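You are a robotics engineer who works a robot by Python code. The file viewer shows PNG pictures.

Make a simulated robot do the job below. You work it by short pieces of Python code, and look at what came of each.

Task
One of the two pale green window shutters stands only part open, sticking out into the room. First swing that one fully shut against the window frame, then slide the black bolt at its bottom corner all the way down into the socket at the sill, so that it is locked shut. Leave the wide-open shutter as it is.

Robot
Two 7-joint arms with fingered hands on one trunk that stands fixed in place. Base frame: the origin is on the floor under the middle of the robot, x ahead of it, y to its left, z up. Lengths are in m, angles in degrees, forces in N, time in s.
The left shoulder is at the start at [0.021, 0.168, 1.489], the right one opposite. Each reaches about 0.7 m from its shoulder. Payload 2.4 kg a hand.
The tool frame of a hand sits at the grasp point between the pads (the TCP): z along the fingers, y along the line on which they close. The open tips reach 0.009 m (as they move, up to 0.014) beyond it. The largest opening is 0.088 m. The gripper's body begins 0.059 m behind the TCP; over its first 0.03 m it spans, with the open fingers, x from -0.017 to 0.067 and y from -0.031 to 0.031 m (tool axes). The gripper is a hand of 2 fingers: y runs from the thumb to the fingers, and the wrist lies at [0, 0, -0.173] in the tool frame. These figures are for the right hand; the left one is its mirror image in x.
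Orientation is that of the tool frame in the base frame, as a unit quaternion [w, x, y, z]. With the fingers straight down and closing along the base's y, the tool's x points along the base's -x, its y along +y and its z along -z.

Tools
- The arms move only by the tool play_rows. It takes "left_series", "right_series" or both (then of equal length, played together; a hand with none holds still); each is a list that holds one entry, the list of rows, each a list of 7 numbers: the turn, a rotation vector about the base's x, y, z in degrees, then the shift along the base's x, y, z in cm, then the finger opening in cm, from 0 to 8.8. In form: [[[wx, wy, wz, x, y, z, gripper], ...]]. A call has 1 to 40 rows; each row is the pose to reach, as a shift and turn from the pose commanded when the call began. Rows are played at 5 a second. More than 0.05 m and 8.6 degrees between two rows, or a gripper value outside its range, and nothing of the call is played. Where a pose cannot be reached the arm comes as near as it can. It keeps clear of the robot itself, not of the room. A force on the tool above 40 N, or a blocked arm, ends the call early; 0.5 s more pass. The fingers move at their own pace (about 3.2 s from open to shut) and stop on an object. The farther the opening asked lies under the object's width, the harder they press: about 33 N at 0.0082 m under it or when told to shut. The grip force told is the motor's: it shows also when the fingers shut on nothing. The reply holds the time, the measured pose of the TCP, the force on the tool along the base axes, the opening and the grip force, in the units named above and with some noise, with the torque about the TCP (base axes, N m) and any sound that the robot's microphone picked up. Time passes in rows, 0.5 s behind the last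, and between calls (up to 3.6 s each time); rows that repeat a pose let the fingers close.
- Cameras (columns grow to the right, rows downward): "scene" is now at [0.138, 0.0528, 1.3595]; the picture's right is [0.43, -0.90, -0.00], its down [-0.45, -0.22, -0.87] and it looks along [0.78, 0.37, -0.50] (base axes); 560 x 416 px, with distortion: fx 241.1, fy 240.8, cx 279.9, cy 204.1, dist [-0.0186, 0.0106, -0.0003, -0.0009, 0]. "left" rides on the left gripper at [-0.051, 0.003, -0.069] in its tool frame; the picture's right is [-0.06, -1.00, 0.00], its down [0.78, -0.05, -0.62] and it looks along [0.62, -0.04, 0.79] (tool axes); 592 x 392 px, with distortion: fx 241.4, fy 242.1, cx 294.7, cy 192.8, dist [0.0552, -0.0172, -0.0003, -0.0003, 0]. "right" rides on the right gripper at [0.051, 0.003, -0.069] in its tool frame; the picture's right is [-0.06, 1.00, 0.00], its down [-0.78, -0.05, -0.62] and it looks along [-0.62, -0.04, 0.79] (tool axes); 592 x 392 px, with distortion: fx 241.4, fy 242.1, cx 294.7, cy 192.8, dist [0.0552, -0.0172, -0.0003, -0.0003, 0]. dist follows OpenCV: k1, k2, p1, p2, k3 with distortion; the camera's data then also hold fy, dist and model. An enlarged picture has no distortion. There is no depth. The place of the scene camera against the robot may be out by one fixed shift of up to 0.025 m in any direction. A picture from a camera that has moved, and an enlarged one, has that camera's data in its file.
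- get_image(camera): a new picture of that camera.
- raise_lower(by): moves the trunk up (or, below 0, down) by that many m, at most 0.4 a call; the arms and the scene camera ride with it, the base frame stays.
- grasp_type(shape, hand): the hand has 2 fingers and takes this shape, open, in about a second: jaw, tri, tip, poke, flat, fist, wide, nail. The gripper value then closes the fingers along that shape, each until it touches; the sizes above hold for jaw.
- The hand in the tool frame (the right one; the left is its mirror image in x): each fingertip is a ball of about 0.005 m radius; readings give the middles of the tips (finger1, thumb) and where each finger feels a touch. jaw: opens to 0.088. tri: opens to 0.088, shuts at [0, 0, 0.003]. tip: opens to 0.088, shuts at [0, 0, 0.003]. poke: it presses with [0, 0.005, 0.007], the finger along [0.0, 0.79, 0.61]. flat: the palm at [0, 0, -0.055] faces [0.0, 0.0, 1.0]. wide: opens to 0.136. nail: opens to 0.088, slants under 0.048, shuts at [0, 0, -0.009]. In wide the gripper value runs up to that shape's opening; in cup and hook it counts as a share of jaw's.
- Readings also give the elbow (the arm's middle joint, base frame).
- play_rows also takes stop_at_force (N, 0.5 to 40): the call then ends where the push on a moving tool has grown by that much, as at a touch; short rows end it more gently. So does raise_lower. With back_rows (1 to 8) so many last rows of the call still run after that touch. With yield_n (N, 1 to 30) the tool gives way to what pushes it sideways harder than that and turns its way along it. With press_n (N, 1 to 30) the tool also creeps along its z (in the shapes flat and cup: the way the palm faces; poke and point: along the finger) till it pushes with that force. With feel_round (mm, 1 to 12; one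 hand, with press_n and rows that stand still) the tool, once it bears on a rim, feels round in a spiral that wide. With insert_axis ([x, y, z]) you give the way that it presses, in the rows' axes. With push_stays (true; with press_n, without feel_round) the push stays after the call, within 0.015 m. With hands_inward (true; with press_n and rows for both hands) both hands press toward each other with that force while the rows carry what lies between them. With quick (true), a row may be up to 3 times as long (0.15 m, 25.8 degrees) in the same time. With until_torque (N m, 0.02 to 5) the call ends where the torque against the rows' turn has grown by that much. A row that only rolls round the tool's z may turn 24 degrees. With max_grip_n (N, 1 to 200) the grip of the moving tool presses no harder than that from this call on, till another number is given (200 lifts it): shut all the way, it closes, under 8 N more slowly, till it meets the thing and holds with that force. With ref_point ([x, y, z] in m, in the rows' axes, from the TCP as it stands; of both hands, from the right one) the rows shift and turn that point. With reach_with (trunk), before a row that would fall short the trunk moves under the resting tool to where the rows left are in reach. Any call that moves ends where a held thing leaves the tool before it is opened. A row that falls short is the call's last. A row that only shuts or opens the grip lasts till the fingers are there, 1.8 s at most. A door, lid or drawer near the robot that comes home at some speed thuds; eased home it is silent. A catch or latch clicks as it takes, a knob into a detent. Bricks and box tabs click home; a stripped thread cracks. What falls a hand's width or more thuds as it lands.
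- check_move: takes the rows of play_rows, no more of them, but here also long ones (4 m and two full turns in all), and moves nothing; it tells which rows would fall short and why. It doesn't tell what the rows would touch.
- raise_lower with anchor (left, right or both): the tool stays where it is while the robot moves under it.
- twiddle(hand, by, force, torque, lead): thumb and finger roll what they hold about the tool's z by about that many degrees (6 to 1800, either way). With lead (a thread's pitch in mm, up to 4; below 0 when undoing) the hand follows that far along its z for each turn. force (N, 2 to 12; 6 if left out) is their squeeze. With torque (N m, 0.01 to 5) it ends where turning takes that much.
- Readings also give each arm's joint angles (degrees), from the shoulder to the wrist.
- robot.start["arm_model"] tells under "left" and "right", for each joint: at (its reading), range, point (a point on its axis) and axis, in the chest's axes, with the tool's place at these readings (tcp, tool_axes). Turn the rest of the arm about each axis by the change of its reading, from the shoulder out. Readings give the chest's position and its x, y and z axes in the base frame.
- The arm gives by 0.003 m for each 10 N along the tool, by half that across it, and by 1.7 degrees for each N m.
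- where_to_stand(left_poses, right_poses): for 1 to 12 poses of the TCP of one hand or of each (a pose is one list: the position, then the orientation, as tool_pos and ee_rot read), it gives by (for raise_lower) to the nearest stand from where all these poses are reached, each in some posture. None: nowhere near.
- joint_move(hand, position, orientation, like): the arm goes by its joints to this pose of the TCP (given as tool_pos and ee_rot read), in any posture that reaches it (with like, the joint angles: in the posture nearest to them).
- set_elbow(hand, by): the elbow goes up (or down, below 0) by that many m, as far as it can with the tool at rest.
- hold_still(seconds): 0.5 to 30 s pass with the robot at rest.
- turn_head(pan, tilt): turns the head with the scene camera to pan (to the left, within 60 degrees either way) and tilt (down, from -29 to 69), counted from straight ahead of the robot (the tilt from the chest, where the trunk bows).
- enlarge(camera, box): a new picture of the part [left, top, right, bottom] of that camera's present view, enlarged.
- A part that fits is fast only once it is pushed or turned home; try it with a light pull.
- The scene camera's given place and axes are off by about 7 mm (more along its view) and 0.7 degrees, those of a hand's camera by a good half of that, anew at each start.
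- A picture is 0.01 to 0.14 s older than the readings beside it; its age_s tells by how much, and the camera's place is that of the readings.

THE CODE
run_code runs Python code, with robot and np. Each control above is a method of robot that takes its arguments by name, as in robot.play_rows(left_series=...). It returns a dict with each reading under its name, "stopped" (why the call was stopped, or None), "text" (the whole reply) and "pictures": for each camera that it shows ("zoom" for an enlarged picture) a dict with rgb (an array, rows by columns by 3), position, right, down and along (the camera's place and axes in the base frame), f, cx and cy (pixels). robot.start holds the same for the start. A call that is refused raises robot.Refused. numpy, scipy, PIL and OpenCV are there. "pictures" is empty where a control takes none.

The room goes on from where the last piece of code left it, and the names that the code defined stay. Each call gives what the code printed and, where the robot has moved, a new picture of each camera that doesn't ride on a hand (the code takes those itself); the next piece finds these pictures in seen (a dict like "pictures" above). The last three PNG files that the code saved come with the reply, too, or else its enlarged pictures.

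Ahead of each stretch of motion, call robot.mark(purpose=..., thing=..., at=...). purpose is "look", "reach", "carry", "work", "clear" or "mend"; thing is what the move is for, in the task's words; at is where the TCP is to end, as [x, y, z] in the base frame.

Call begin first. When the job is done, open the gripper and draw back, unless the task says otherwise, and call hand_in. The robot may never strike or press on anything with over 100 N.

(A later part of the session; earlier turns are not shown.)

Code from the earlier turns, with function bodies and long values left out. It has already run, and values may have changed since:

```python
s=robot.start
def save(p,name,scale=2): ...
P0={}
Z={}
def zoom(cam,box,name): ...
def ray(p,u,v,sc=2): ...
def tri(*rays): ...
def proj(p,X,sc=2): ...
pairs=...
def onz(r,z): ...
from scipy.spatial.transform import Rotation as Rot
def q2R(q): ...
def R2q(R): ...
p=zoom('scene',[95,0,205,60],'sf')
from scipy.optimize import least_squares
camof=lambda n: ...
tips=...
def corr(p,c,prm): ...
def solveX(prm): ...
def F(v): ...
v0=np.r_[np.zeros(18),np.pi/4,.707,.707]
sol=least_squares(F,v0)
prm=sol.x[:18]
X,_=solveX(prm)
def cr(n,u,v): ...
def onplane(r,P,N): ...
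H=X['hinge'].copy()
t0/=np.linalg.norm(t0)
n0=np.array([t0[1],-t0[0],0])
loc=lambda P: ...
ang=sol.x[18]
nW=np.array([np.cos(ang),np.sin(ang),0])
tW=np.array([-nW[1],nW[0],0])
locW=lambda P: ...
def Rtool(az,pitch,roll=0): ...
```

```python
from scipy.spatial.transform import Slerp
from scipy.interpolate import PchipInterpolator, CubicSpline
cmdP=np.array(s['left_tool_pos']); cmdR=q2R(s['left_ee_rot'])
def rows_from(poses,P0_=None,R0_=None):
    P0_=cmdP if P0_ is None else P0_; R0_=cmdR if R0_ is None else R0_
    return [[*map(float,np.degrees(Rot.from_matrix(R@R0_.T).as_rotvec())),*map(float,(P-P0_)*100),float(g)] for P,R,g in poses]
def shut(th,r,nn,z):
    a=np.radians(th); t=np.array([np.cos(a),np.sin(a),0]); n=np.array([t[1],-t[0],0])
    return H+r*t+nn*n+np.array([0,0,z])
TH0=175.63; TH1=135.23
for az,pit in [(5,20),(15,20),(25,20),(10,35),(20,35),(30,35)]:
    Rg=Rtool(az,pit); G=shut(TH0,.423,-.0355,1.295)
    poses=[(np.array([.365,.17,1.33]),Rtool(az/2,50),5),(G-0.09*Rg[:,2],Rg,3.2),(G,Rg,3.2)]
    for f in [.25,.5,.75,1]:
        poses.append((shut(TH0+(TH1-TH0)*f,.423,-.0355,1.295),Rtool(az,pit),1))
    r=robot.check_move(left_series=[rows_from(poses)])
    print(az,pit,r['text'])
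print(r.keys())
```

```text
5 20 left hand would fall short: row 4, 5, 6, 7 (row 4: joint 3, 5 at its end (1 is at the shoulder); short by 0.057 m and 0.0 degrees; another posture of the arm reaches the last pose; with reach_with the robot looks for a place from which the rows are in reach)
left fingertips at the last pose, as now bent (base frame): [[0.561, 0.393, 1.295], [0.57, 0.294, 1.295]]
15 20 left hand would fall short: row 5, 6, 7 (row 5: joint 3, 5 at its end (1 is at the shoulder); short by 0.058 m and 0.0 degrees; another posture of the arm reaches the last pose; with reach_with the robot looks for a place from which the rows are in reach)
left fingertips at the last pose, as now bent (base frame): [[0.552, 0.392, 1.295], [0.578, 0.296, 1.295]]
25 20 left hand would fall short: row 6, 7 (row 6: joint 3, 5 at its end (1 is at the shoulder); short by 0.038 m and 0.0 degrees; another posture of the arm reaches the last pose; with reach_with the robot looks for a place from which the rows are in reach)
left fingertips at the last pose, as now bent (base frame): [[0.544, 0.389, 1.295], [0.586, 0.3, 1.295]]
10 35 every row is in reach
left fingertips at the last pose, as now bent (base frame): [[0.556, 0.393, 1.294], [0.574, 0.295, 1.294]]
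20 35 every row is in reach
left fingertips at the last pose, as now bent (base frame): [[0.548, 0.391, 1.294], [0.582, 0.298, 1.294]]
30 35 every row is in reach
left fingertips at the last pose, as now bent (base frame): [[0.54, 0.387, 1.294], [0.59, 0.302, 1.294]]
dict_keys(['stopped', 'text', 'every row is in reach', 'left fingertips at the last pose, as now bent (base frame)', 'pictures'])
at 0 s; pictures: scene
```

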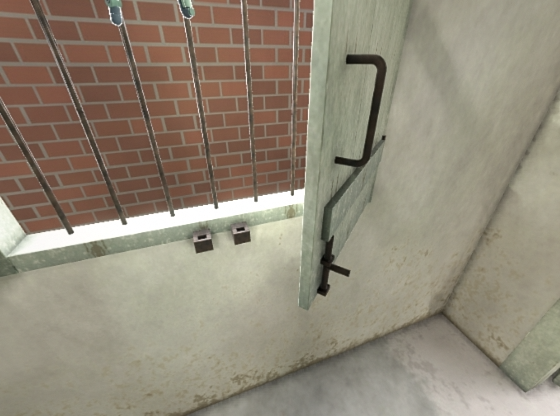

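```python
AM=s['arm_model']
CP=np.array(s['chest position']); CA=np.array(s['chest axes']).T
def fk(q,side='left',dz=0):
    m=AM[side]; R=np.eye(3); t=np.zeros(3); pts=[]
    for i in range(7):
        p=np.array(m['point'][i]); a=np.array(m['axis'][i]); a=a/np.linalg.norm(a)
        pts.append(R@p+t)
        Ri=Rot.from_rotvec(a*np.radians(q[i]-m['at'][i])).as_matrix()
        t=t+R@(p-Ri@p); R=R@Ri
    o=CP+[0,0,dz]
    return o+CA@(R@np.array(m['tcp'])+t), CA@R@np.array(m['tool_axes']).T, [o+CA@p for p in pts]
def ik(P,R,q0,dz=0):
    rg=np.array(AM['left']['range'])
    def f(q):
        p,r,_=fk(q,dz=dz); return np.r_[(p-P)*1000,np.degrees(Rot.from_matrix(r@R.T).as_rotvec())*3,(q-q0)*0.05]
    o=least_squares(f,np.clip(q0,rg[:,0]+.01,rg[:,1]-.01),bounds=(rg[:,0],rg[:,1])); return o.x,np.linalg.norm(o.fun[:6])
def dense(keys,n):
    out=[]
    for (a,b) in zip(keys[:-1],keys[1:]):
        sl=Slerp([0,1],Rot.from_matrix([a[1],b[1]]))
        for f in np.linspace(0,1,n+1)[1:]: out.append((a[0]+(b[0]-a[0])*f,sl(f).as_matrix(),a[2]+(b[2]-a[2])*f))
    return out
for az,pit,az2 in [(10,35,40),(15,40,42)]:
    Rg=Rtool(az,pit); G=shut(TH0,.423,-.0355,1.29)
    keys=[(cmdP,cmdR,8.8),(np.array([.365,.17,1.35]),Rtool(az/2,60),5),(G-0.09*Rg[:,2],Rg,3.2),(G,Rg,3.2)]
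    for f in [.25,.5,.75,1]:
        keys.append((shut(TH0+(TH1-TH0)*f,.423,-.0355,1.29),Rtool(az+(az2-az)*f,pit),1))
    print(robot.check_move(left_series=[rows_from(keys[1:])])['text'])
    q=np.array(s['left_joint angles'])
    for i,(P,R,g) in enumerate(dense(keys,4)):
        q,e=ik(P,R,q)
        if i%4==3: pts=fk(q)[2]; print(P,q.round(0),round(e,1),'elbow',pts[3],'wrist',pts[5])
    for dz in [-.2,-.25]:
        for z in [1.057,1.005]:
            q2,e=ik(shut(TH1,.43,-.035,z),Rtool(az2,pit),q,dz); print(dz,z,q2.round(0),round(e,1))
```

```text
every row is in reach
left fingertips at the last pose, as now bent (base frame): [[0.533, 0.383, 1.289], [0.597, 0.307, 1.289]]
[0.365 0.17  1.35 ] [  64.   57.  -58.  133. -123.   98.  -20.] 0.0 elbow [0.1785 0.3817 1.4294] wrist [0.2788 0.1625 1.4998]
[0.3935 0.0552 1.3416] [  66.   29.  -77.  129. -164.  110.   -2.] 0.0 elbow [0.2508 0.2768 1.3915] wrist [0.2539 0.0307 1.4409]
[0.4661 0.068  1.29  ] [  70.   31.  -87.  110. -164.   88.    1.] 0.0 elbow [0.2529 0.283  1.4046] wrist [0.3265 0.0434 1.3892]
[0.4721 0.1425 1.29  ] [  69.   41.  -86.  112. -163.   86.    2.] 0.0 elbow [0.2292 0.3256 1.412 ] wrist [0.3369 0.0999 1.3892]
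[0.4911 0.2148 1.29  ] [  70.   48.  -84.  107. -161.   81.    1.] 0.0 elbow [0.2099 0.3517 1.4209] wrist [0.3627 0.1549 1.3892]
[0.5225 0.2826 1.29  ] [  71.   50.  -83.   94. -159.   75.   -2.] 0.0 elbow [0.206  0.3576 1.4267] wrist [0.4029 0.2065 1.3892]
[0.5653 0.3439 1.29  ] [  73.   45.  -82.   71. -156.   66.   -7.] 0.0 elbow [0.2241 0.3388 1.4286] wrist [0.4567 0.2528 1.3892]
-0.2 1.057 [  69.   44.  -83.   69. -158.   63.   -4.] 0.0
-0.2 1.005 [  64.   40.  -84.   61. -163.   56.    1.] 0.0
-0.25 1.057 [  74.   47.  -81.   74. -154.   68.   -9.] 0.0
-0.25 1.005 [  69.   44.  -83.   69. -158.   62.   -4.] 0.0
every row is in reach
left fingertips at the last pose, as now bent (base frame): [[0.531, 0.382, 1.289], [0.598, 0.308, 1.289]]
[0.365 0.17  1.35 ] [  65.   56.  -58.  133. -123.  100.  -17.] 0.0 elbow [0.1818 0.3791 1.4289] wrist [0.2792 0.1588 1.4998]
[0.3995 0.0502 1.3479] [  69.   26.  -76.  124. -155.  114.    1.] 0.0 elbow [0.2625 0.2607 1.4037] wrist [0.2715 0.0159 1.4591]
[0.4661 0.068  1.29  ] [  66.   28.  -79.  107. -161.   94.   -3.] 0.0 elbow [0.2532 0.2698 1.3896] wrist [0.3381 0.0338 1.4012]
[0.4721 0.1425 1.29  ] [  65.   38.  -77.  109. -160.   92.   -3.] 0.0 elbow [0.2308 0.3149 1.3966] wrist [0.349  0.0934 1.4012]
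[0.4911 0.2148 1.29  ] [  65.   46.  -75.  104. -158.   86.   -4.] 0.0 elbow [0.2123 0.3431 1.4063] wrist [0.3746 0.1516 1.4012]
[0.5225 0.2826 1.29  ] [  66.   48.  -73.   91. -155.   79.   -8.] 0.0 elbow [0.2088 0.35   1.4137] wrist [0.4142 0.2061 1.4012]
[0.5653 0.3439 1.29  ] [  69.   42.  -72.   68. -153.   70.  -14.] 0.0 elbow [0.2279 0.3306 1.4192] wrist [0.4667 0.2552 1.4012]
-0.2 1.057 [  66.   42.  -73.   66. -155.   66.  -12.] 0.0
-0.2 1.005 [  61.   38.  -74.   58. -159.   59.   -8.] 0.0
-0.25 1.057 [  71.   44.  -72.   71. -152.   72.  -16.] 0.0
-0.25 1.005 [  66.   42.  -73.   66. -156.   66.  -11.] 0.0
at 0 s; pictures: scene
```

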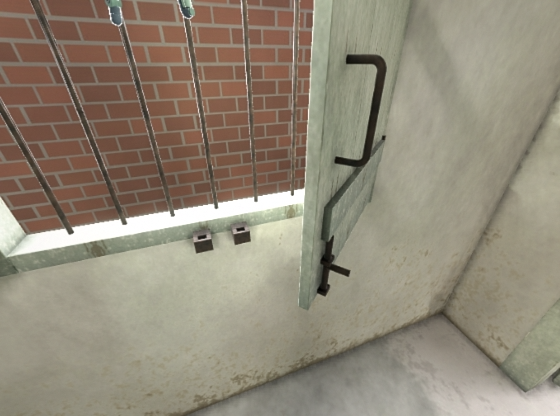

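```python
def ease(n,a=.25):
    t=np.linspace(0,1,201); v=np.minimum(1,np.minimum(t,1-t)/a)+0.08; c=np.cumsum(v); c=(c-c[0])/(c[-1]-c[0])
    return np.interp(np.linspace(0,1,n+1)[1:],t,c)
def path(keys,n):
    K=np.array(keys,float); d=np.r_[0,np.cumsum(np.linalg.norm(np.diff(K[:,:3],axis=0),axis=1))]; d/=d[-1]
    V=PchipInterpolator(d,K)(ease(n))
    return [(v[:3],Rtool(v[3],v[4]),float(np.clip(v[5],0,8.8))) for v in V]
def handpts(P,R,g):
    pts=[]
    for z in np.linspace(-.06,.012,8):
        w=max(g/200+.014,.031) if z<-.02 else g/200+.014
        pts+=[[x,y,z] for x in(-.012,.012) for y in np.linspace(-w,w,7)]
    pts+=[[x,y,z] for x in np.linspace(-.067,.017,5) for y in np.linspace(-.033,.033,5) for z in(-.059,-.09,-.13)]
    return P+np.array(pts)@R.T
def clr(P,R,g):
    L=np.array([loc(p) for p in handpts(P,R,g)])
    dr=np.maximum(L[:,0]-.478,0); dn=np.maximum(np.maximum(.005-L[:,1],L[:,1]-.024),0)
    return np.hypot(dr,dn).min()
AZ0,PIT=14,36
G=shut(TH0,.423,-.0355,1.305); ah=np.array([np.cos(np.radians(AZ0)),np.sin(np.radians(AZ0)),0])
pre=G-.05*ah
p1=path([[*cmdP,0,90,8.8],[.365,.205,1.355,4,63,6],[.372,.125,1.32,10,41,3.6],[.387,.07,1.307,AZ0,PIT,3.4],[*pre,AZ0,PIT,3.4]],18)
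q=np.array(s['left_joint angles'])
for P,R,g in p1:
    q,e=ik(P,R,q); print(P,round(g,1),round(clr(P,R,g),3),q.round(0),round(e,1))
rw=np.array(rows_from(p1)); print(np.linalg.norm(np.diff(rw[:,:3],axis=0),axis=1).max())
print(robot.check_move(left_series=[rows_from(p1+[(G,Rtool(AZ0,PIT),3.4)]+[(shut(TH0+(TH1-TH0)*f,.423,-.0355,1.305),Rtool(AZ0+(42-AZ0)*f,PIT),1) for f in np.linspace(.1,1,10)])])['text'],clr(G,Rtool(AZ0,PIT),3.4))
```

```text
[0.3618 0.281  1.3987] 8.7 0.101 [ 75.  63. -53. 104. -92. 114. -52.] 0.0
[0.362  0.2745 1.3945] 8.4 0.096 [ 74.  64. -52. 107. -93. 111. -50.] 0.0
[0.3623 0.2646 1.3883] 8.1 0.088 [ 72.  65. -52. 111. -95. 108. -47.] 0.0
[0.3627 0.251  1.3801] 7.6 0.078 [ 70.  66. -52. 116. -98. 103. -43.] 0.0
[0.3635 0.2344 1.3705] 7.0 0.065 [  68.   66.  -53.  122. -104.   98.  -38.] 0.0
[0.3643 0.2172 1.3612] 6.4 0.052 [  66.   65.  -54.  127. -110.   95.  -32.] 0.0
[0.3653 0.1998 1.3524] 5.8 0.041 [  64.   63.  -56.  132. -119.   94.  -26.] 0.0
[0.3664 0.1822 1.3437] 5.2 0.031 [  61.   61.  -58.  136. -128.   94.  -19.] 0.0
[0.3677 0.1643 1.3352] 4.5 0.027 [  59.   57.  -61.  138. -139.   96.  -14.] 0.0
[0.3694 0.1463 1.3275] 4.0 0.023 [  58.   52.  -65.  139. -150.   99.  -10.] 0.0
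[0.3716 0.1281 1.321 ] 3.6 0.023 [  57.   47.  -69.  138. -158.  102.   -7.] 0.0
[0.3745 0.1086 1.3155] 3.5 0.023 [  57.   41.  -72.  136. -164.  106.   -5.] 0.0
[0.3791 0.0881 1.3106] 3.4 0.024 [  65.   37.  -83.  133. -164.  108.    4.] 0.1
[0.3855 0.0722 1.3074] 3.4 0.021 [  67.   32.  -87.  129. -164.  108.    7.] 0.0
[0.3946 0.0639 1.306 ] 3.4 0.018 [  68.   30.  -86.  126. -164.  107.    7.] 0.0
[0.4057 0.0591 1.3053] 3.4 0.019 [  68.   29.  -86.  123. -164.  106.    6.] 0.0
[0.4138 0.0567 1.305 ] 3.4 0.021 [  69.   29.  -86.  121. -163.  104.    5.] 0.0
[0.4176 0.0559 1.305 ] 3.4 0.022 [  69.   28.  -86.  120. -163.  104.    5.] 0.0
5.832866726906915
every row is in reach
left fingertips at the last pose, as now bent (base frame): [[0.531, 0.382, 1.304], [0.598, 0.308, 1.304]] 0.005772118328116326
at 0 s; pictures: scene
```

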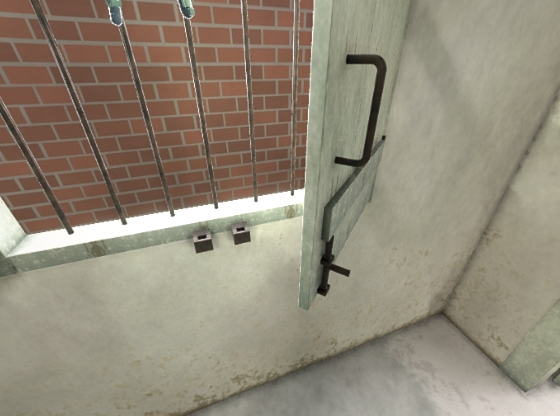

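```python
p1=path([[*cmdP,0,90,8.8],[.362,.205,1.355,4,63,6],[.366,.125,1.32,10,41,3.4],[.382,.068,1.307,AZ0,PIT,3.0],[*pre,AZ0,PIT,3.0]],18)
def show(r):
    for k in ['stopped','time','left_tool_pos','left_ee_rot','left_ft_force','left_moment','left_finger_gap','left_grasp_force','left_joint angles','left_elbow','chest position']: print(k,r.get(k))
def play(poses,**kw):
    global cmdP,cmdR,last
    r=robot.play_rows(left_series=[rows_from(poses)],**kw); last=r
    if r['stopped'] or 'yield_n' in kw or 'press_n' in kw: cmdP=np.array(r['left_tool_pos']);cmdR=q2R(r['left_ee_rot'])
    else: cmdP,cmdR=poses[-1][0].copy(),poses[-1][1].copy()
    print('\n'.join(l for l in r['text'].split('\n') if not l.startswith('right_') or 'pos' in l or 'ft_force' in l)); print('cmd',cmdP)
    return r
c=robot.check_move(left_series=[rows_from(p1)]);print(c['text'])
if 'every row is in reach' in c['text']:
    robot.mark(purpose='reach',thing='handle of the part-open shutter',at=[float(x) for x in G])
    play(p1)
    Z['l1']=robot.get_image(camera='left')['pictures']['left'];save(Z['l1'],'l1.png')
    print(proj(Z['l1'],G),proj(Z['l1'],X['hLow']),proj(Z['l1'],X['knob']),proj(Z['l1'],X['cornF']))
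```

```text
every row is in reach
left fingertips at the last pose, as now bent (base frame): [[0.405, 0.104, 1.304], [0.429, 0.008, 1.304]]
time: 4.7
left_tool_pos: [0.4139, 0.056, 1.3053]
left_ee_rot: [0.451, -0.108, 0.884, 0.056]
left_ft_force: [-0.3, -0.8, 1.0]
left_moment: [0.01, -0.01, 0.01]
left_finger_gap: 0.0296
left_grasp_force: 0.1
left_shape: jaw
left_fingertips: [[0.0, 0.0206, 0.0032], [0.0004, -0.0201, 0.0033]]
left_joint angles: [81.4, 27.7, -99.2, 121.3, -155.0, 101.0, 17.1]
left_elbow: [0.2694, 0.2702, 1.445]
right_tool_pos: [0.3552, -0.0529, 1.5245]
right_ft_force: [0.1, 0.0, -0.4]
left joints allow a turn about the tool's z of: [230.0, -160.0]
trunk travel left (down, up): [-0.717, 0.133]
chest position: [0.0046, -0.0004, 1.4868]
chest axes: [[1.0, 0.0, -0.0055], [0.0, 1.0, 0.0], [0.0055, 0.0, 1.0]]
head pan, tilt: [25.6, 29.9]
cmd [0.4176 0.0559 1.305 ]
[606.0917 123.161 ] [477.132 233.295] [586.492  423.0574] [506.1235 471.6377]
at 5 s; pictures: scene, l1.png
```

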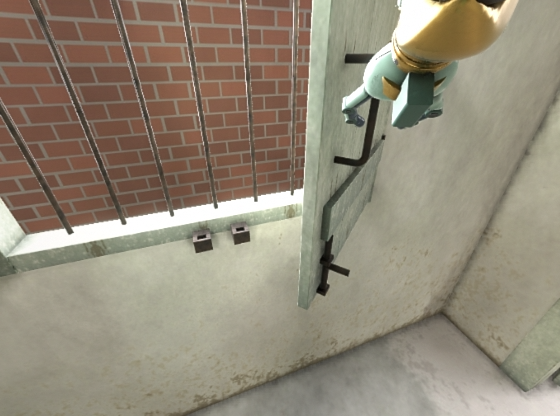

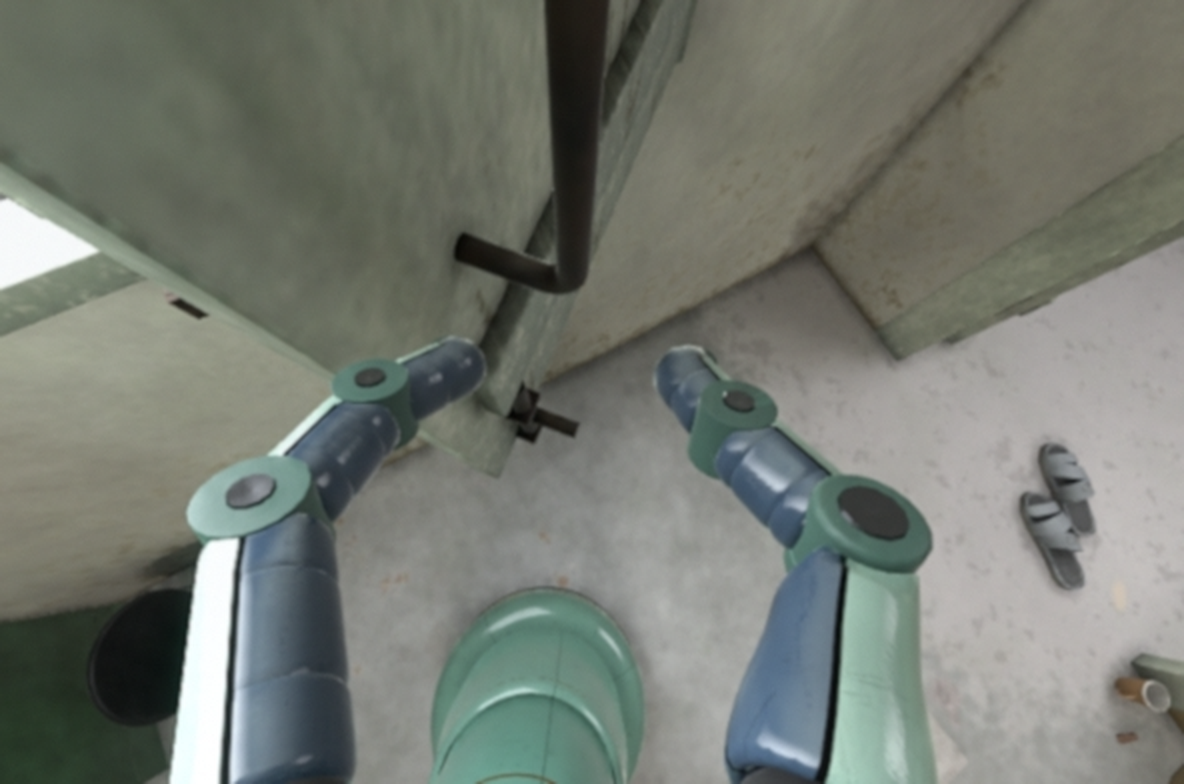

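```python
r1=last
pairs['hLow']=(('sh',442,568),('rh',680,71),('l1',463,248))
pairs['knob']=(('sb',736,446),('rb',325,413),('l1',577,429))
pairs['cornF']=(('sb',357,782),('rb',522,103),('l1',498,477))
pairs['room']=(('s0',886,624),('r0',507,372),('l1',814,245))
pairs['door']=(('s0',1053,782),('r0',408,309),('l1',901,359))
tipobs=[]
def tipw(r,side): return [np.array(r[side+'_tool_pos'])+q2R(r[side+'_ee_rot'])@np.array(t) for t in r[side+'_fingertips']]
print([proj(Z['l1'],T) for T in tipw(r1,'left')])
for T,uv in zip(tipw(r1,'left'),[(458,365),(682,375)]): tipobs.append(('l1',T,uv))
for T,uv in zip(tipw(s,'left'),[(289,356),(845,383)]): tipobs.append(('l0',T,uv))
for T,uv in zip(tipw(s,'right'),[(885,352),(310,384)]): tipobs.append(('r0',T,uv))
def F2(v):
    res=list(F(v))
    for n,T,uv in tipobs:
        o,d=ray(corr(Z[n],camof(n),v[:18]),*uv); res+=list(np.cross(T-o,d)/(0.003 if n=='r0' else 0.001))
    return np.array(res)
sol=least_squares(F2,sol.x,loss='soft_l1'); prm=sol.x[:18]
print(sol.cost,prm.reshape(3,6),np.degrees(sol.x[18]),sol.x[19:])
X,_=solveX(prm)
for k in X: print(k,X[k],loc(X[k]))
# bar: intersect vertical planes from three views
def vline(obs):
    A=[];b=[]
    for n,u,v in obs:
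        o,d=cr(n,u,v); m=np.array([-d[1],d[0]]);m/=np.linalg.norm(m);A.append(m);b.append(m@o[:2])
    x=np.linalg.lstsq(np.array(A),np.array(b),rcond=None)[0];return x,np.array(A)@x-b
print(vline([('sh',631,320),('rh',620,172),('l1',575,123)]))
print(onplane(cr('l1',575,123),X['hLow'],t0))
```

```text
[array([476.8254, 357.8337]), array([701.9088, 370.7597])]
16.376342274691613 [[ 0.0163  0.0005  0.0042 -0.0016 -0.0033  0.0023]
 [-0.0005 -0.0034  0.0026  0.0022 -0.0021  0.0041]
 [ 0.0046 -0.0012 -0.0018  0.0004 -0.0035  0.0014]] 44.93304672863103 [0.7034 0.6988]
sTBL [0.5128 0.4732 0.9724] [0.4073 0.3721 0.9724]
sTBR [0.5437 0.4423 0.9725] [0.3742 0.3436 0.9725]
sTFL [0.4787 0.4386 0.9732] [0.4386 0.335  0.9732]
sTFR [0.5099 0.4088 0.9729] [0.4053 0.3076 0.9729]
sBFL [0.479  0.4393 0.9364] [0.4384 0.3358 0.9364]
sBFR [0.5108 0.4097 0.9352] [0.4045 0.3086 0.9352]
s2BFL [0.5501 0.3686 0.9363] [0.3621 0.2706 0.9363]
cornF [0.4104 0.1136 0.9866] [0.482  0.0058 0.9866]
cornB [0.412  0.1316 0.9865] [0.4818 0.0238 0.9865]
knob [0.4525 0.0607 1.0591] [ 0.436  -0.0438  1.0591]
batL [0.4358 0.0978 1.1256] [ 0.4555 -0.0081  1.1256]
hLow [0.4656 0.1084 1.2434] [0.4266 0.0048 1.2434]
hinge [0.882  0.07   1.1853] [ 0.0084 -0.0018  1.1853]
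batFar [0.8444 0.0646 1.1812] [ 0.0455 -0.01    1.1812]
frameBR [0.9211 0.0699 0.9502] [-0.0305  0.001   0.9502]
room [ 1.4322 -0.4573  0.0334] [-0.5803 -0.4857  0.0334]
sillL [0.2456 0.7443 0.9973] [0.6944 0.6221 0.9973]
sillLB [0.2447 0.7437 0.9515] [0.6953 0.6214 0.9515]
bar1 [0.3531 0.7109 1.0001] [0.5846 0.597  1.0001]
door [ 1.1253 -0.7655  0.0339] [-0.2977 -0.8163  0.0339]
(array([0.4623, 0.0686]), array([ 0.0003,  0.0002, -0.0005]))
[0.4626 0.0692 1.3109]
at 5 s; pictures: none, as the robot has not moved
```

```python
G=np.array([.4635,.069,1.305]); Rg=Rtool(AZ0,PIT)
p2=[(cmdP+(G-cmdP)*f,Rg,3.0) for f in ease(6)]+[(G,Rg,0.0)]
robot.mark(purpose='reach',thing='handle of the part-open shutter',at=[float(x) for x in G])
r=play(p2,max_grip_n=14)
Z['l2']=robot.get_image(camera='left')['pictures']['left'];save(Z['l2'],'l2.png')
```

```text
time: 7.9
left_tool_pos: [0.458, 0.0682, 1.3047]
left_ee_rot: [0.45, -0.107, 0.885, 0.057]
left_ft_force: [-4.1, -0.6, 0.2]
left_moment: [0.0, -0.03, -0.01]
left_finger_gap: 0.0062
left_grasp_force: 13.7
left_shape: jaw
left_fingertips: [[0.0003, 0.0074, 0.002], [0.0001, -0.0041, 0.0014]]
left_touch: [[-0.0017, 0.0054, 0.0074], [-0.0021, -0.0035, 0.0046]]
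left_joint angles: [85.6, 28.7, -102.2, 112.1, -152.4, 90.2, 14.4]
left_elbow: [0.2674, 0.2727, 1.4607]
right_tool_pos: [0.3532, -0.0533, 1.5236]
right_ft_force: [-0.6, 0.3, -0.5]
left joints allow a turn about the tool's z of: [220.0, -170.0]
trunk travel left (down, up): [-0.717, 0.133]
chest position: [0.0042, -0.0002, 1.4879]
chest axes: [[1.0, 0.0, -0.0044], [0.0, 1.0, 0.0001], [0.0044, -0.0001, 1.0]]
head pan, tilt: [25.6, 29.9]
cmd [0.4635 0.069  1.305 ]
at 8 s; pictures: scene, l2.png
```

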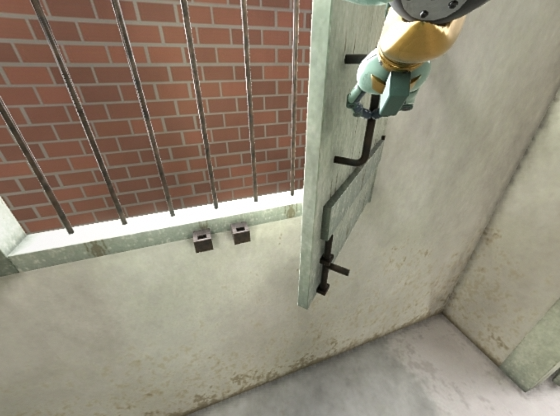

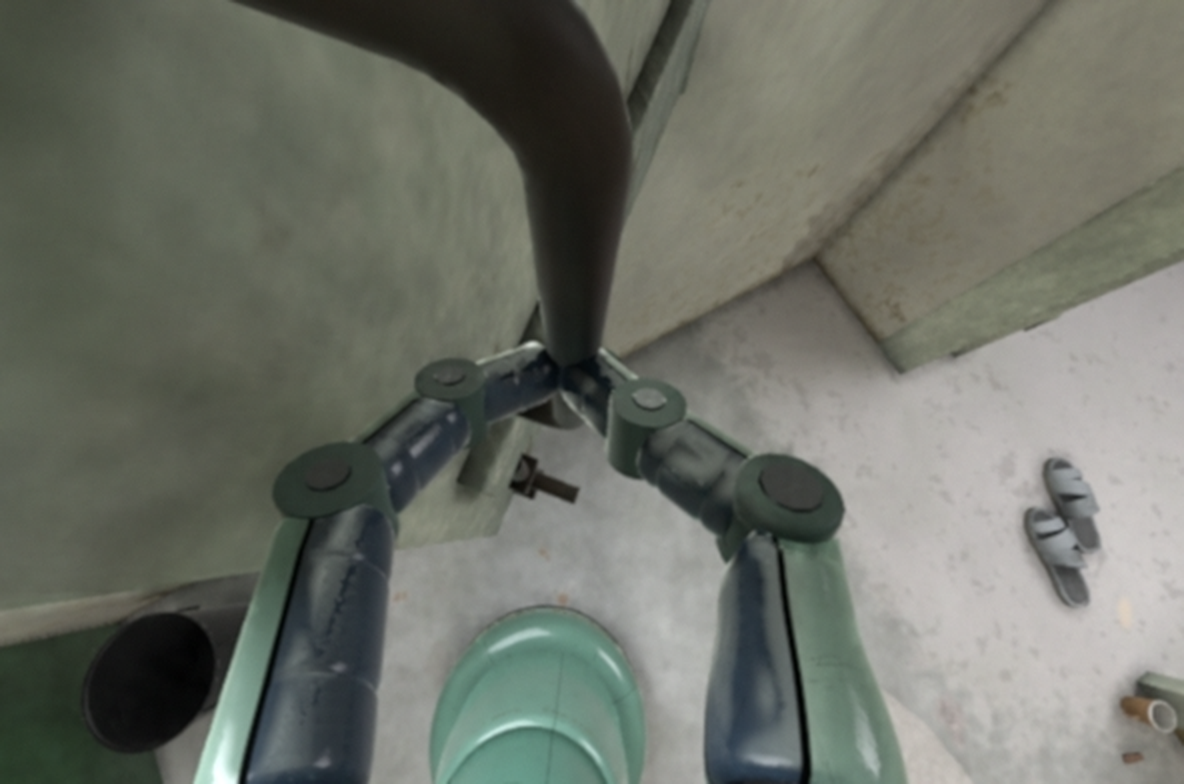

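```python
r2=last
G2=G+0.0105*ah+np.array([0,.0005,0])
robot.mark(purpose='mend',thing='handle of the part-open shutter',at=[float(x) for x in G2])
p3=[(G,Rg,2.0),(G+(G2-G)*.5,Rg,2.0),(G2,Rg,2.0),(G2,Rg,0.0)]
r=play(p3,max_grip_n=14)
Z['l3']=robot.get_image(camera='left')['pictures']['left'];save(Z['l3'],'l3.png')
```

```text
time: 11.6
left_tool_pos: [0.4716, 0.0726, 1.3055]
left_ee_rot: [0.451, -0.108, 0.884, 0.057]
left_ft_force: [2.0, -0.5, 0.1]
left_moment: [0.01, -0.02, -0.03]
left_finger_gap: 0.0
left_grasp_force: 7.3
left_shape: jaw
left_fingertips: [[0.0008, 0.0031, 0.0025], [-0.0001, -0.0029, 0.002]]
left_joint angles: [85.9, 29.0, -101.8, 109.5, -152.3, 87.8, 12.8]
left_elbow: [0.27, 0.2746, 1.4648]
right_tool_pos: [0.3562, -0.0532, 1.5248]
right_ft_force: [-0.4, -0.2, -0.4]
left joints allow a turn about the tool's z of: [220.0, -170.0]
trunk travel left (down, up): [-0.716, 0.134]
chest position: [0.0072, 0.0002, 1.4871]
chest axes: [[1.0, 0.0, -0.0062], [0.0, 1.0, 0.0001], [0.0062, -0.0001, 1.0]]
head pan, tilt: [25.6, 29.9]
cmd [0.4737 0.072  1.305 ]
at 12 s; pictures: scene, l3.png
```

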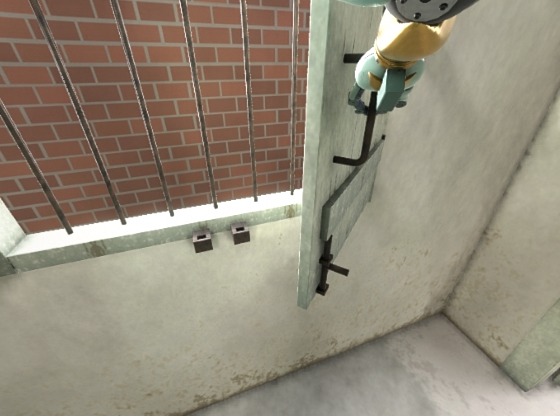

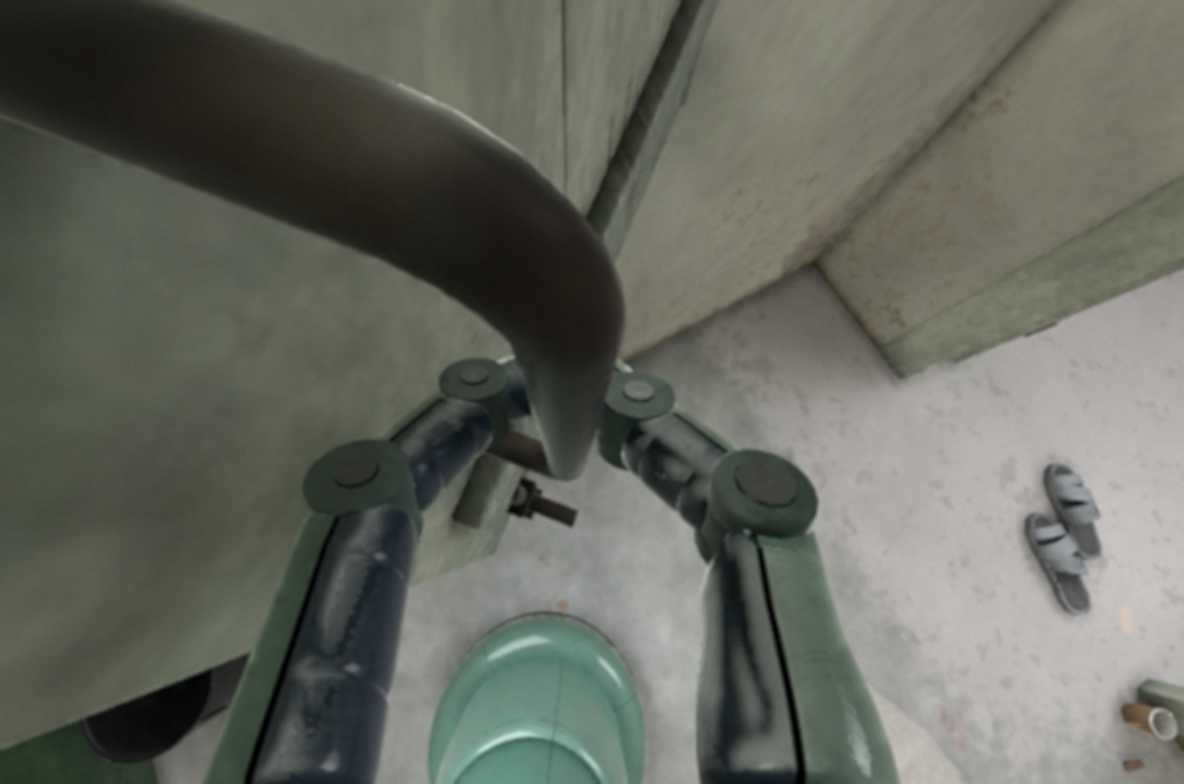

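```python
r3=last
def edges(n,v,u0,u1):
    g=Z[n]['rgb'][v//2-1:v//2+2].astype(float).mean((0,2)); d=np.gradient(g); out=[]
    for u,sg in((u0,-1),(u1,1)):
        i=u//2-4+np.argmax(sg*d[u//2-4:u//2+5]); a,b,c=sg*d[i-1:i+2]; out.append((i+.5*(a-c)/(a-2*b+c)+.5)*2-.5)
    return out,(v//2+.5)*2-.5
for n,rr,L in [('l1',r1,[(40,546,607),(180,553,595),(230,555,591)]),('l2',r2,[(230,529,621),(270,533,614),(290,536,611)]),('l3',r3,[(400,531,603),(425,539,597)])]:
    for v,a,b in L:
        (ua,ub),vv=edges(n,v,a,b)
        o,da=cr(n,ua,vv);_,db=cr(n,ub,vv)
        aa,ab=np.arctan2(da[1],da[0]),np.arctan2(db[1],db[0]); k=1/np.sin((aa-ab)/2); m=(aa+ab)/2
        B=o[:2]+k*.0048*np.array([np.cos(m),np.sin(m)])
        rel=B-np.array(rr['left_tool_pos'][:2])
        print(n,round(ua,1),round(ub,1),'D/r',round(k,2),B,'ahead',round(rel@ah[:2],4),'left',round(rel@[-ah[1],ah[0]],4))
zoom('scene',[335,70,415,135],'sg')
```

```text
l1 546.0 605.8 D/r 15.66 [0.4628 0.0693] ahead 0.0507 left 0.0011
l1 552.6 594.6 D/r 15.77 [0.4633 0.0695] ahead 0.0512 left 0.0012
l1 558.0 590.5 D/r 17.46 [0.4712 0.0713] ahead 0.0593 left 0.001
l2 530.1 621.4 D/r 6.25 [0.4634 0.0681] ahead 0.0052 left -0.0014
l2 535.3 613.4 D/r 6.29 [0.4636 0.0682] ahead 0.0055 left -0.0014
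l2 538.4 610.0 D/r 6.32 [0.4638 0.0682] ahead 0.0056 left -0.0014
l3 533.1 605.0 D/r 3.44 [0.464  0.0689] ahead -0.0083 left -0.0017
l3 540.5 594.8 D/r 3.66 [0.4649 0.0694] ahead -0.0073 left -0.0015
sg (414, 560, 3) {'position': array([0.1393, 0.0514, 1.3587]), 'right': array([ 0.4313, -0.9022, -0.0018]), 'down': array([-0.4533, -0.215 , -0.865 ]), 'along': array([ 0.78  ,  0.3739, -0.5017]), 'f': 1513.0, 'cx': -321.5, 'cy': 849.0, 'age_s': 0.101}
at 12 s; pictures: sg.png
```

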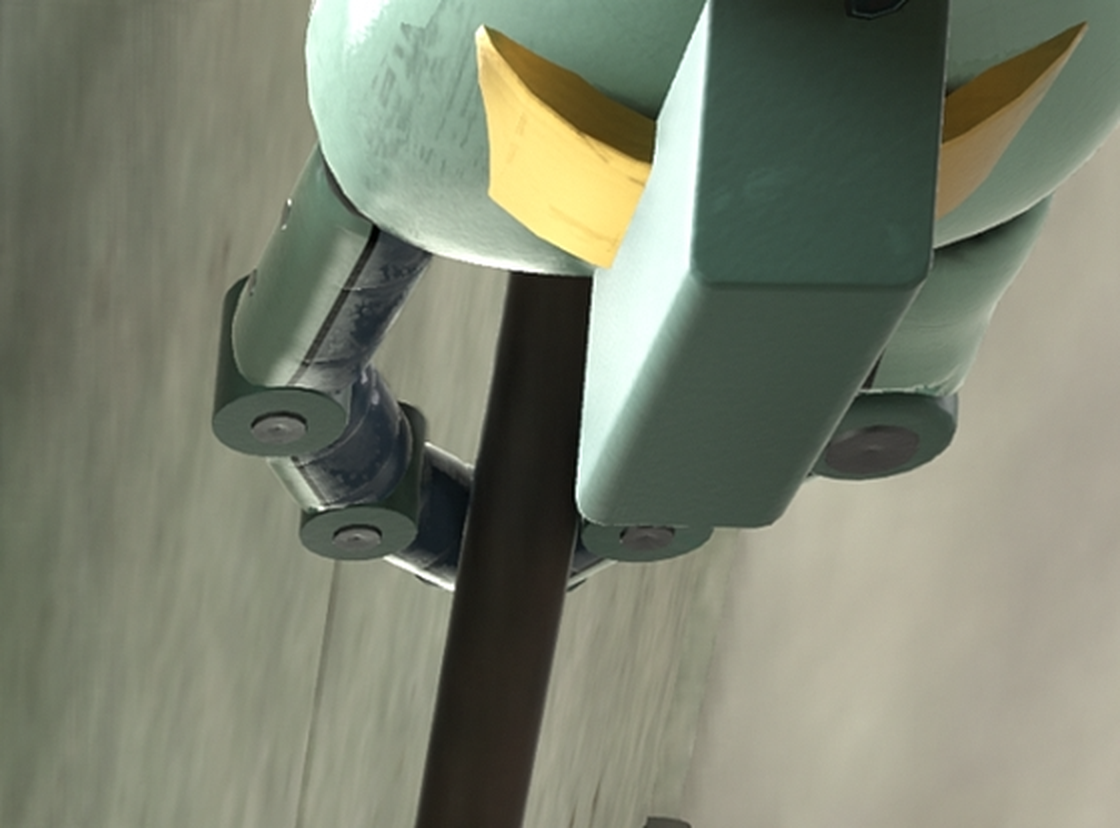

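```python
G3=np.array([.4658,.0693,1.305])
robot.mark(purpose='mend',thing='handle of the part-open shutter',at=[float(x) for x in G3])
p4=[(G2+(G3-G2)*.1,Rg,1.5),(G2+(G3-G2)*.35,Rg,1.5),(G2+(G3-G2)*.75,Rg,1.5),(G3,Rg,1.5),(G3,Rg,0.0)]
r=play(p4,max_grip_n=25)
Z['l4']=robot.get_image(camera='left')['pictures']['left'];save(Z['l4'],'l4.png')
```

```text
time: 14.6
left_tool_pos: [0.4629, 0.0692, 1.3056]
left_ee_rot: [0.451, -0.107, 0.884, 0.056]
left_ft_force: [0.8, -0.3, 1.0]
left_moment: [0.0, 0.01, -0.02]
left_finger_gap: 0.006
left_grasp_force: 25.6
left_shape: jaw
left_fingertips: [[0.0009, 0.0097, 0.0028], [0.0, -0.0051, 0.0016]]
left_touch: [[0.0006, 0.0076, 0.0031], [-0.0002, -0.0028, 0.0021]]
left_joint angles: [85.7, 28.9, -101.9, 111.5, -152.4, 89.7, 13.8]
left_elbow: [0.2685, 0.2742, 1.4627]
right_tool_pos: [0.3561, -0.0533, 1.5251]
right_ft_force: [0.6, -0.1, -0.3]
left joints allow a turn about the tool's z of: [220.0, -170.0]
trunk travel left (down, up): [-0.716, 0.134]
chest position: [0.0068, 0.0002, 1.4871]
chest axes: [[1.0, 0.0, -0.0059], [0.0, 1.0, 0.0], [0.0059, -0.0001, 1.0]]
head pan, tilt: [25.6, 29.9]
cmd [0.4658 0.0693 1.305 ]
at 15 s; pictures: scene, l4.png
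```

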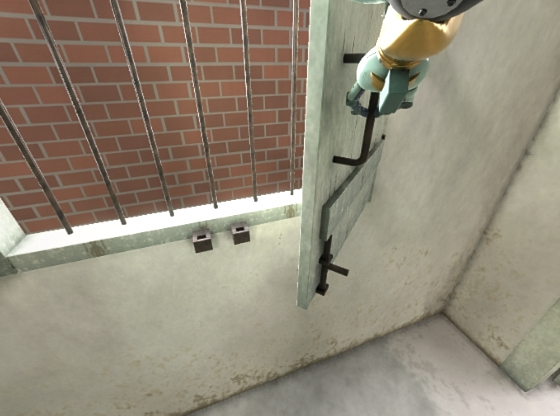

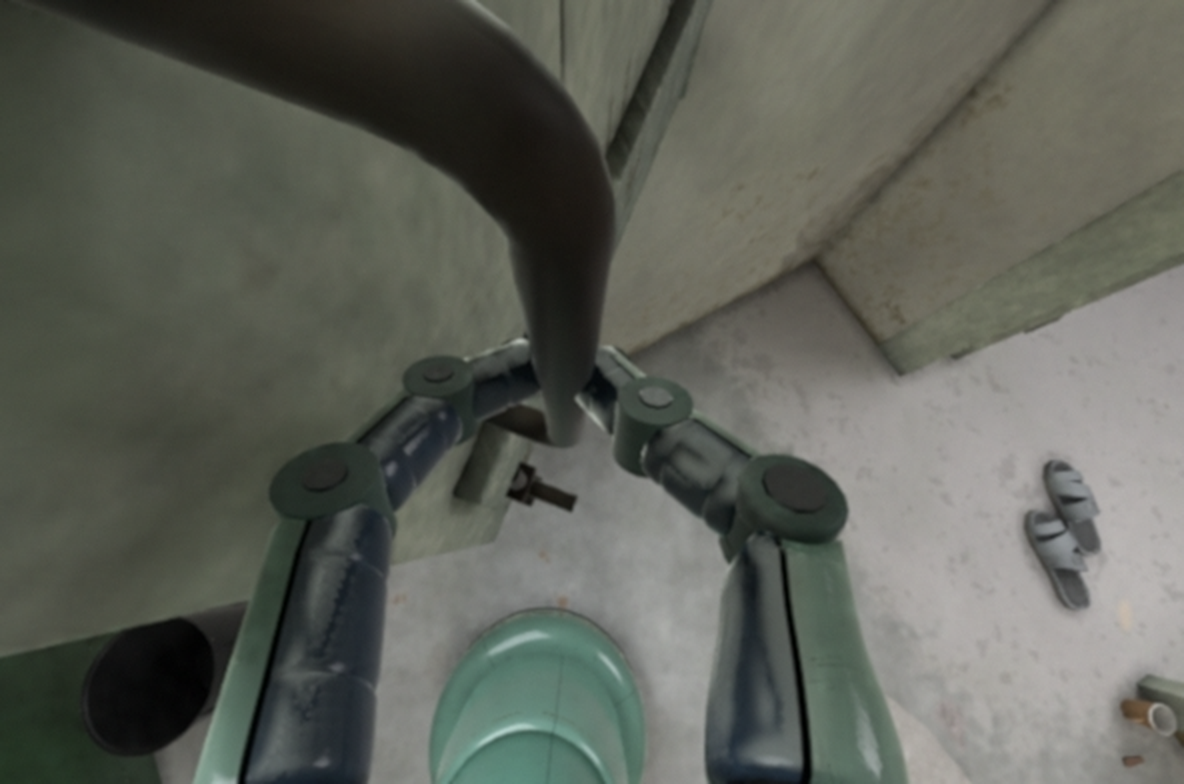

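```python
H=np.array([.885,.0705,0]); T0=np.array(last['left_tool_pos']); off=cmdP-T0
def arc(d): return H+Rot.from_euler('z',-d,degrees=True).apply(T0-H)+off
p5=[(arc(37*f),Rtool(AZ0-4*f,PIT),0.0) for f in ease(20)]
c=robot.check_move(left_series=[rows_from(p5+[(arc(42),Rtool(10,PIT),0.0)])]);print(c['text'])
if 'every row is in reach' in c['text']:
    robot.mark(purpose='work',thing='part-open shutter',at=[float(x) for x in arc(40.4)-off])
    r=play(p5)
    Z['l5']=robot.get_image(camera='left')['pictures']['left'];save(Z['l5'],'l5.png')
    zoom('scene',[190,170,290,260],'s5')
```

```text
every row is in reach
left fingertips at the last pose, as now bent (base frame): [[0.571, 0.361, 1.304], [0.573, 0.347, 1.305]]
time: 19.4
left_tool_pos: [0.5445, 0.3262, 1.305]
left_ee_rot: [0.452, -0.078, 0.888, 0.042]
left_ft_force: [-2.4, 2.0, 0.8]
left_moment: [0.01, 0.0, 0.01]
left_finger_gap: 0.0
left_grasp_force: 9.5
left_shape: jaw
left_fingertips: [[-0.0002, 0.0062, 0.0028], [0.0011, 0.0032, -0.0008]]
left_joint angles: [89.6, 59.7, -105.7, 87.8, -142.2, 39.5, -20.0]
left_elbow: [0.1812, 0.3878, 1.4794]
right_tool_pos: [0.3546, -0.0521, 1.5249]
right_ft_force: [0.0, -0.3, -0.8]
left joints allow a turn about the tool's z of: [180.0, -250.0]
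trunk travel left (down, up): [-0.715, 0.135]
chest position: [0.0038, 0.0026, 1.4855]
chest axes: [[1.0, 0.0, -0.0047], [0.0, 1.0, -0.0014], [0.0047, 0.0014, 1.0]]
head pan, tilt: [25.6, 29.9]
stopped in row 20 (left hand): the held thing left the tool; the commanded pose is now the measured one
cmd [0.5445 0.3262 1.305 ]
s5 (414, 560, 3) {'position': array([0.1373, 0.0534, 1.3576]), 'right': array([ 0.4313, -0.9022,  0.0002]), 'down': array([-0.452 , -0.2162, -0.8654]), 'along': array([ 0.7808,  0.3732, -0.5011]), 'f': 1104.6, 'cx': 463.2, 'cy': 156.4, 'age_s': 0.106}
at 19 s; pictures: scene, l5.png, s5.png
```

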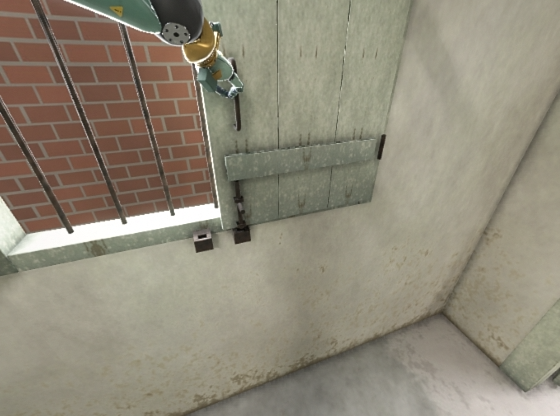

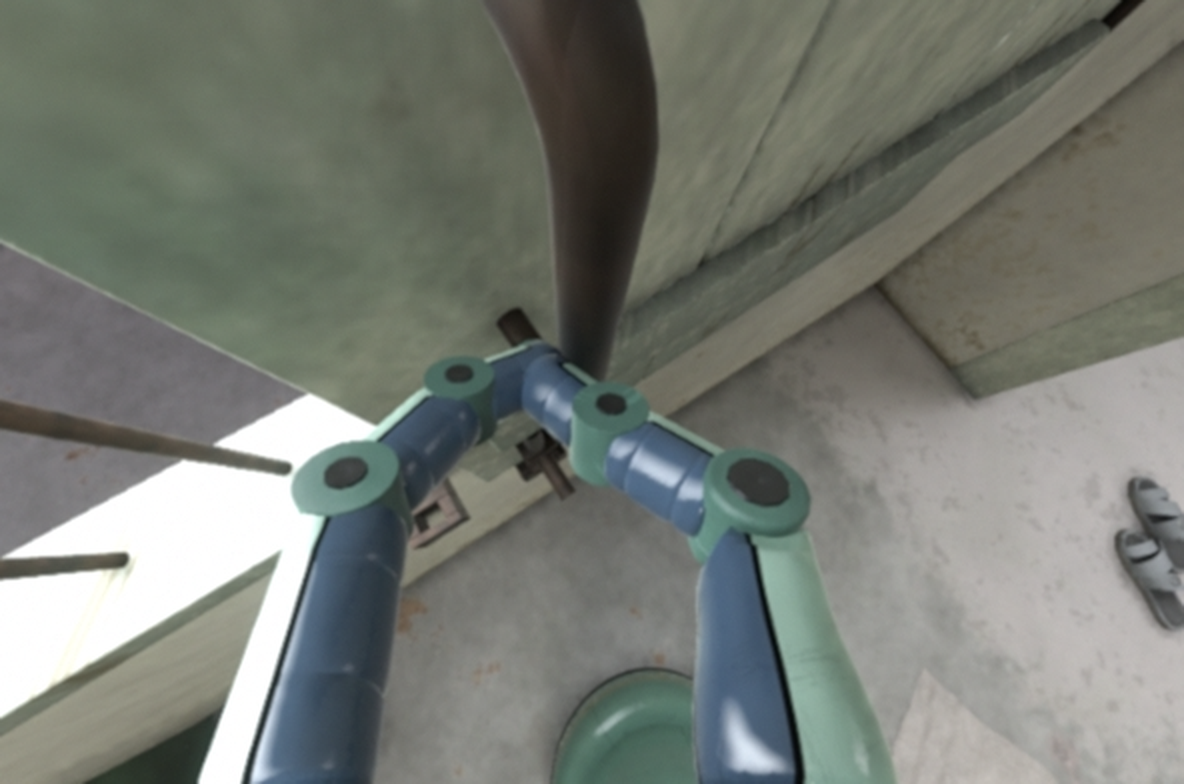

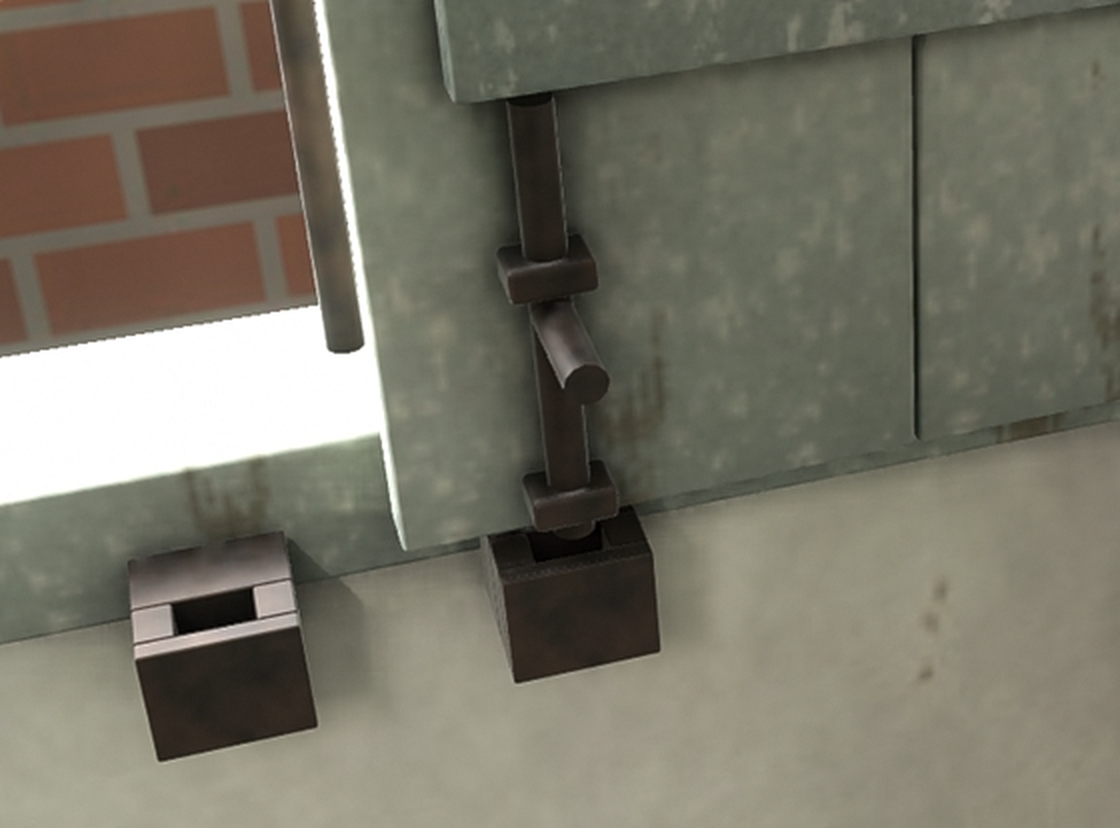

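```python
r5=last
for v,a,b in [(290,557,627),(320,559,619)]:
    (ua,ub),vv=edges('l5',v,a,b)
    o,da=cr('l5',ua,vv);_,db=cr('l5',ub,vv)
    aa,ab=np.arctan2(da[1],da[0]),np.arctan2(db[1],db[0]); k=1/np.sin((aa-ab)/2); m=(aa+ab)/2
    B=o[:2]+k*.0048*np.array([np.cos(m),np.sin(m)]);print(ua,ub,B)
ang=np.radians(45.0); nW=np.array([np.cos(ang),np.sin(ang),0]); tW=np.array([-nW[1],nW[0],0])
print('bar',locW(np.r_[B,1.3]),'tcp',locW(cmdP))
for nm,a,b in [('knob',(587,384),(566,494)),('corner',(406,550),(490,482))]:
    P,e=tri(cr('s5',*a),cr('l5',*b));print(nm,locW(P),e)
print('hLow',locW(onz(cr('l5',510,318),1.2434)))
for k in ['sTBL','sTBR','sTFL','sTFR','s2BFL','frameBR','sillL']: print(k,locW(X[k]))
W=lambda r_,n_,z_:H+r_*tW+n_*nW+np.array([0,0,z_])
print(robot.where_to_stand(left_poses=[[*map(float,W(.43,-.033,z)),*R2q(Rtool(35,30))] for z in (1.09,1.0)])['text'])
print(robot.check_move(left_series=[rows_from([(W(.455,-.03,1.305),Rtool(18,32),0),(W(.455,.01,1.305),Rtool(18,32),0)])])['text'])
```

```text
557.3611111111111 626.4686098654709 [0.5529 0.325 ]
559.1546762589928 615.9646464646464 [0.5546 0.3254]
bar [ 0.4139 -0.0534  1.3   ] tcp [ 0.4216 -0.06    1.305 ]
knob [ 0.4252 -0.0632  1.0568] [0.0007, 0.0007]
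corner [ 0.4719 -0.018   0.985 ] [0.0007, 0.0007]
hLow [ 0.4166 -0.0158  1.2434]
sTBL [0.548  0.0215 0.9724]
sTBR [0.5042 0.0215 0.9725]
sTFL [ 0.5475 -0.027   0.9732]
sTFR [ 0.5044 -0.0261  0.9729]
s2BFL [ 0.4475 -0.026   0.9363]
frameBR [-0.026   0.0251  0.9502]
sillL [0.9286 0.0243 0.9973]
by: -0.3
every row is in reach
left fingertips at the last pose, as now bent (base frame): [[0.572, 0.404, 1.304], [0.57, 0.4, 1.306]]
at 19 s; pictures: scene
```

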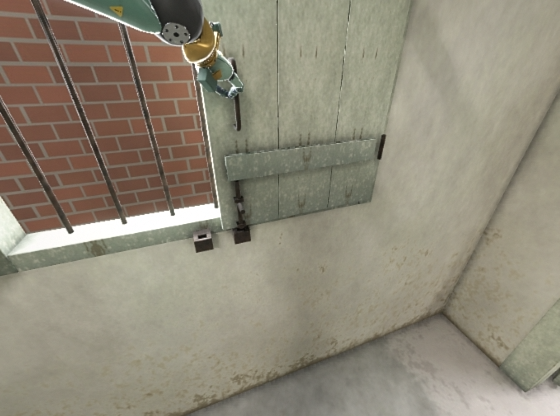

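```python
keys=[(.4255,-.059,10,36),(.430,-.057,10.5,35.5),(.434,-.0545,11,35),(.438,-.051,12,34),(.441,-.047,13,33),(.4435,-.043,14,32),(.445,-.038,15,31),(.446,-.033,16,30.5),(.447,-.029,17,30),(.447,-.025,17,30),(.447,-.021,17,30),(.447,-.018,17,30),(.447,-.015,17,30)]
keys+=[(.447,n_,17,30) for n_ in np.arange(-.013,.006,.002)]
p6=[(W(a,b,1.305),Rtool(c,d),0.0) for a,b,c,d in keys]
robot.mark(purpose='work',thing='part-open shutter',at=[float(x) for x in W(.447,-.007,1.305)])
r=play(p6,stop_at_force=12)
print(locW(np.array(r['left_tool_pos'])))
Z['l6']=robot.get_image(camera='left')['pictures']['left'];save(Z['l6'],'l6.png')
zoom('scene',[190,170,290,260],'s6')
```

```text
time: 23.9
left_tool_pos: [0.5648, 0.3785, 1.3053]
left_ee_rot: [0.492, -0.129, 0.858, 0.073]
left_ft_force: [-2.2, -3.0, -0.2]
left_moment: [0.01, 0.01, -0.01]
left_finger_gap: 0.0071
left_grasp_force: 2.9
left_shape: jaw
left_fingertips: [[0.0002, -0.0023, 0.0015], [0.0001, -0.0098, -0.0001]]
left_touch: [[-0.0013, -0.0013, 0.003], -]
left_joint angles: [85.0, 58.9, -102.4, 77.2, -150.1, 34.8, -13.9]
left_elbow: [0.1832, 0.3874, 1.4668]
right_tool_pos: [0.3556, -0.0534, 1.5248]
right_ft_force: [0.3, -0.5, -0.1]
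left joints allow a turn about the tool's z of: [190.0, -240.0]
trunk travel left (down, up): [-0.715, 0.135]
chest position: [0.0052, 0.0004, 1.4875]
chest axes: [[1.0, -0.0002, -0.0047], [0.0002, 1.0, -0.0003], [0.0047, 0.0003, 1.0]]
head pan, tilt: [25.6, 29.9]
stopped in row 20 (left hand): the force on the tool changed by as much as was asked; the commanded pose now lies on the row's line, as far along as the tool got
cmd [0.5648 0.3785 1.3053]
[ 0.4442 -0.0086  1.3053]
s6 (414, 560, 3) {'position': array([0.1376, 0.0519, 1.3576]), 'right': array([ 0.4312, -0.9023, -0.001 ]), 'down': array([-0.4522, -0.2152, -0.8656]), 'along': array([ 0.7807,  0.3737, -0.5008]), 'f': 1104.6, 'cx': 463.2, 'cy': 156.4, 'age_s': 0.093}
at 24 s; pictures: scene, l6.png, s6.png
```

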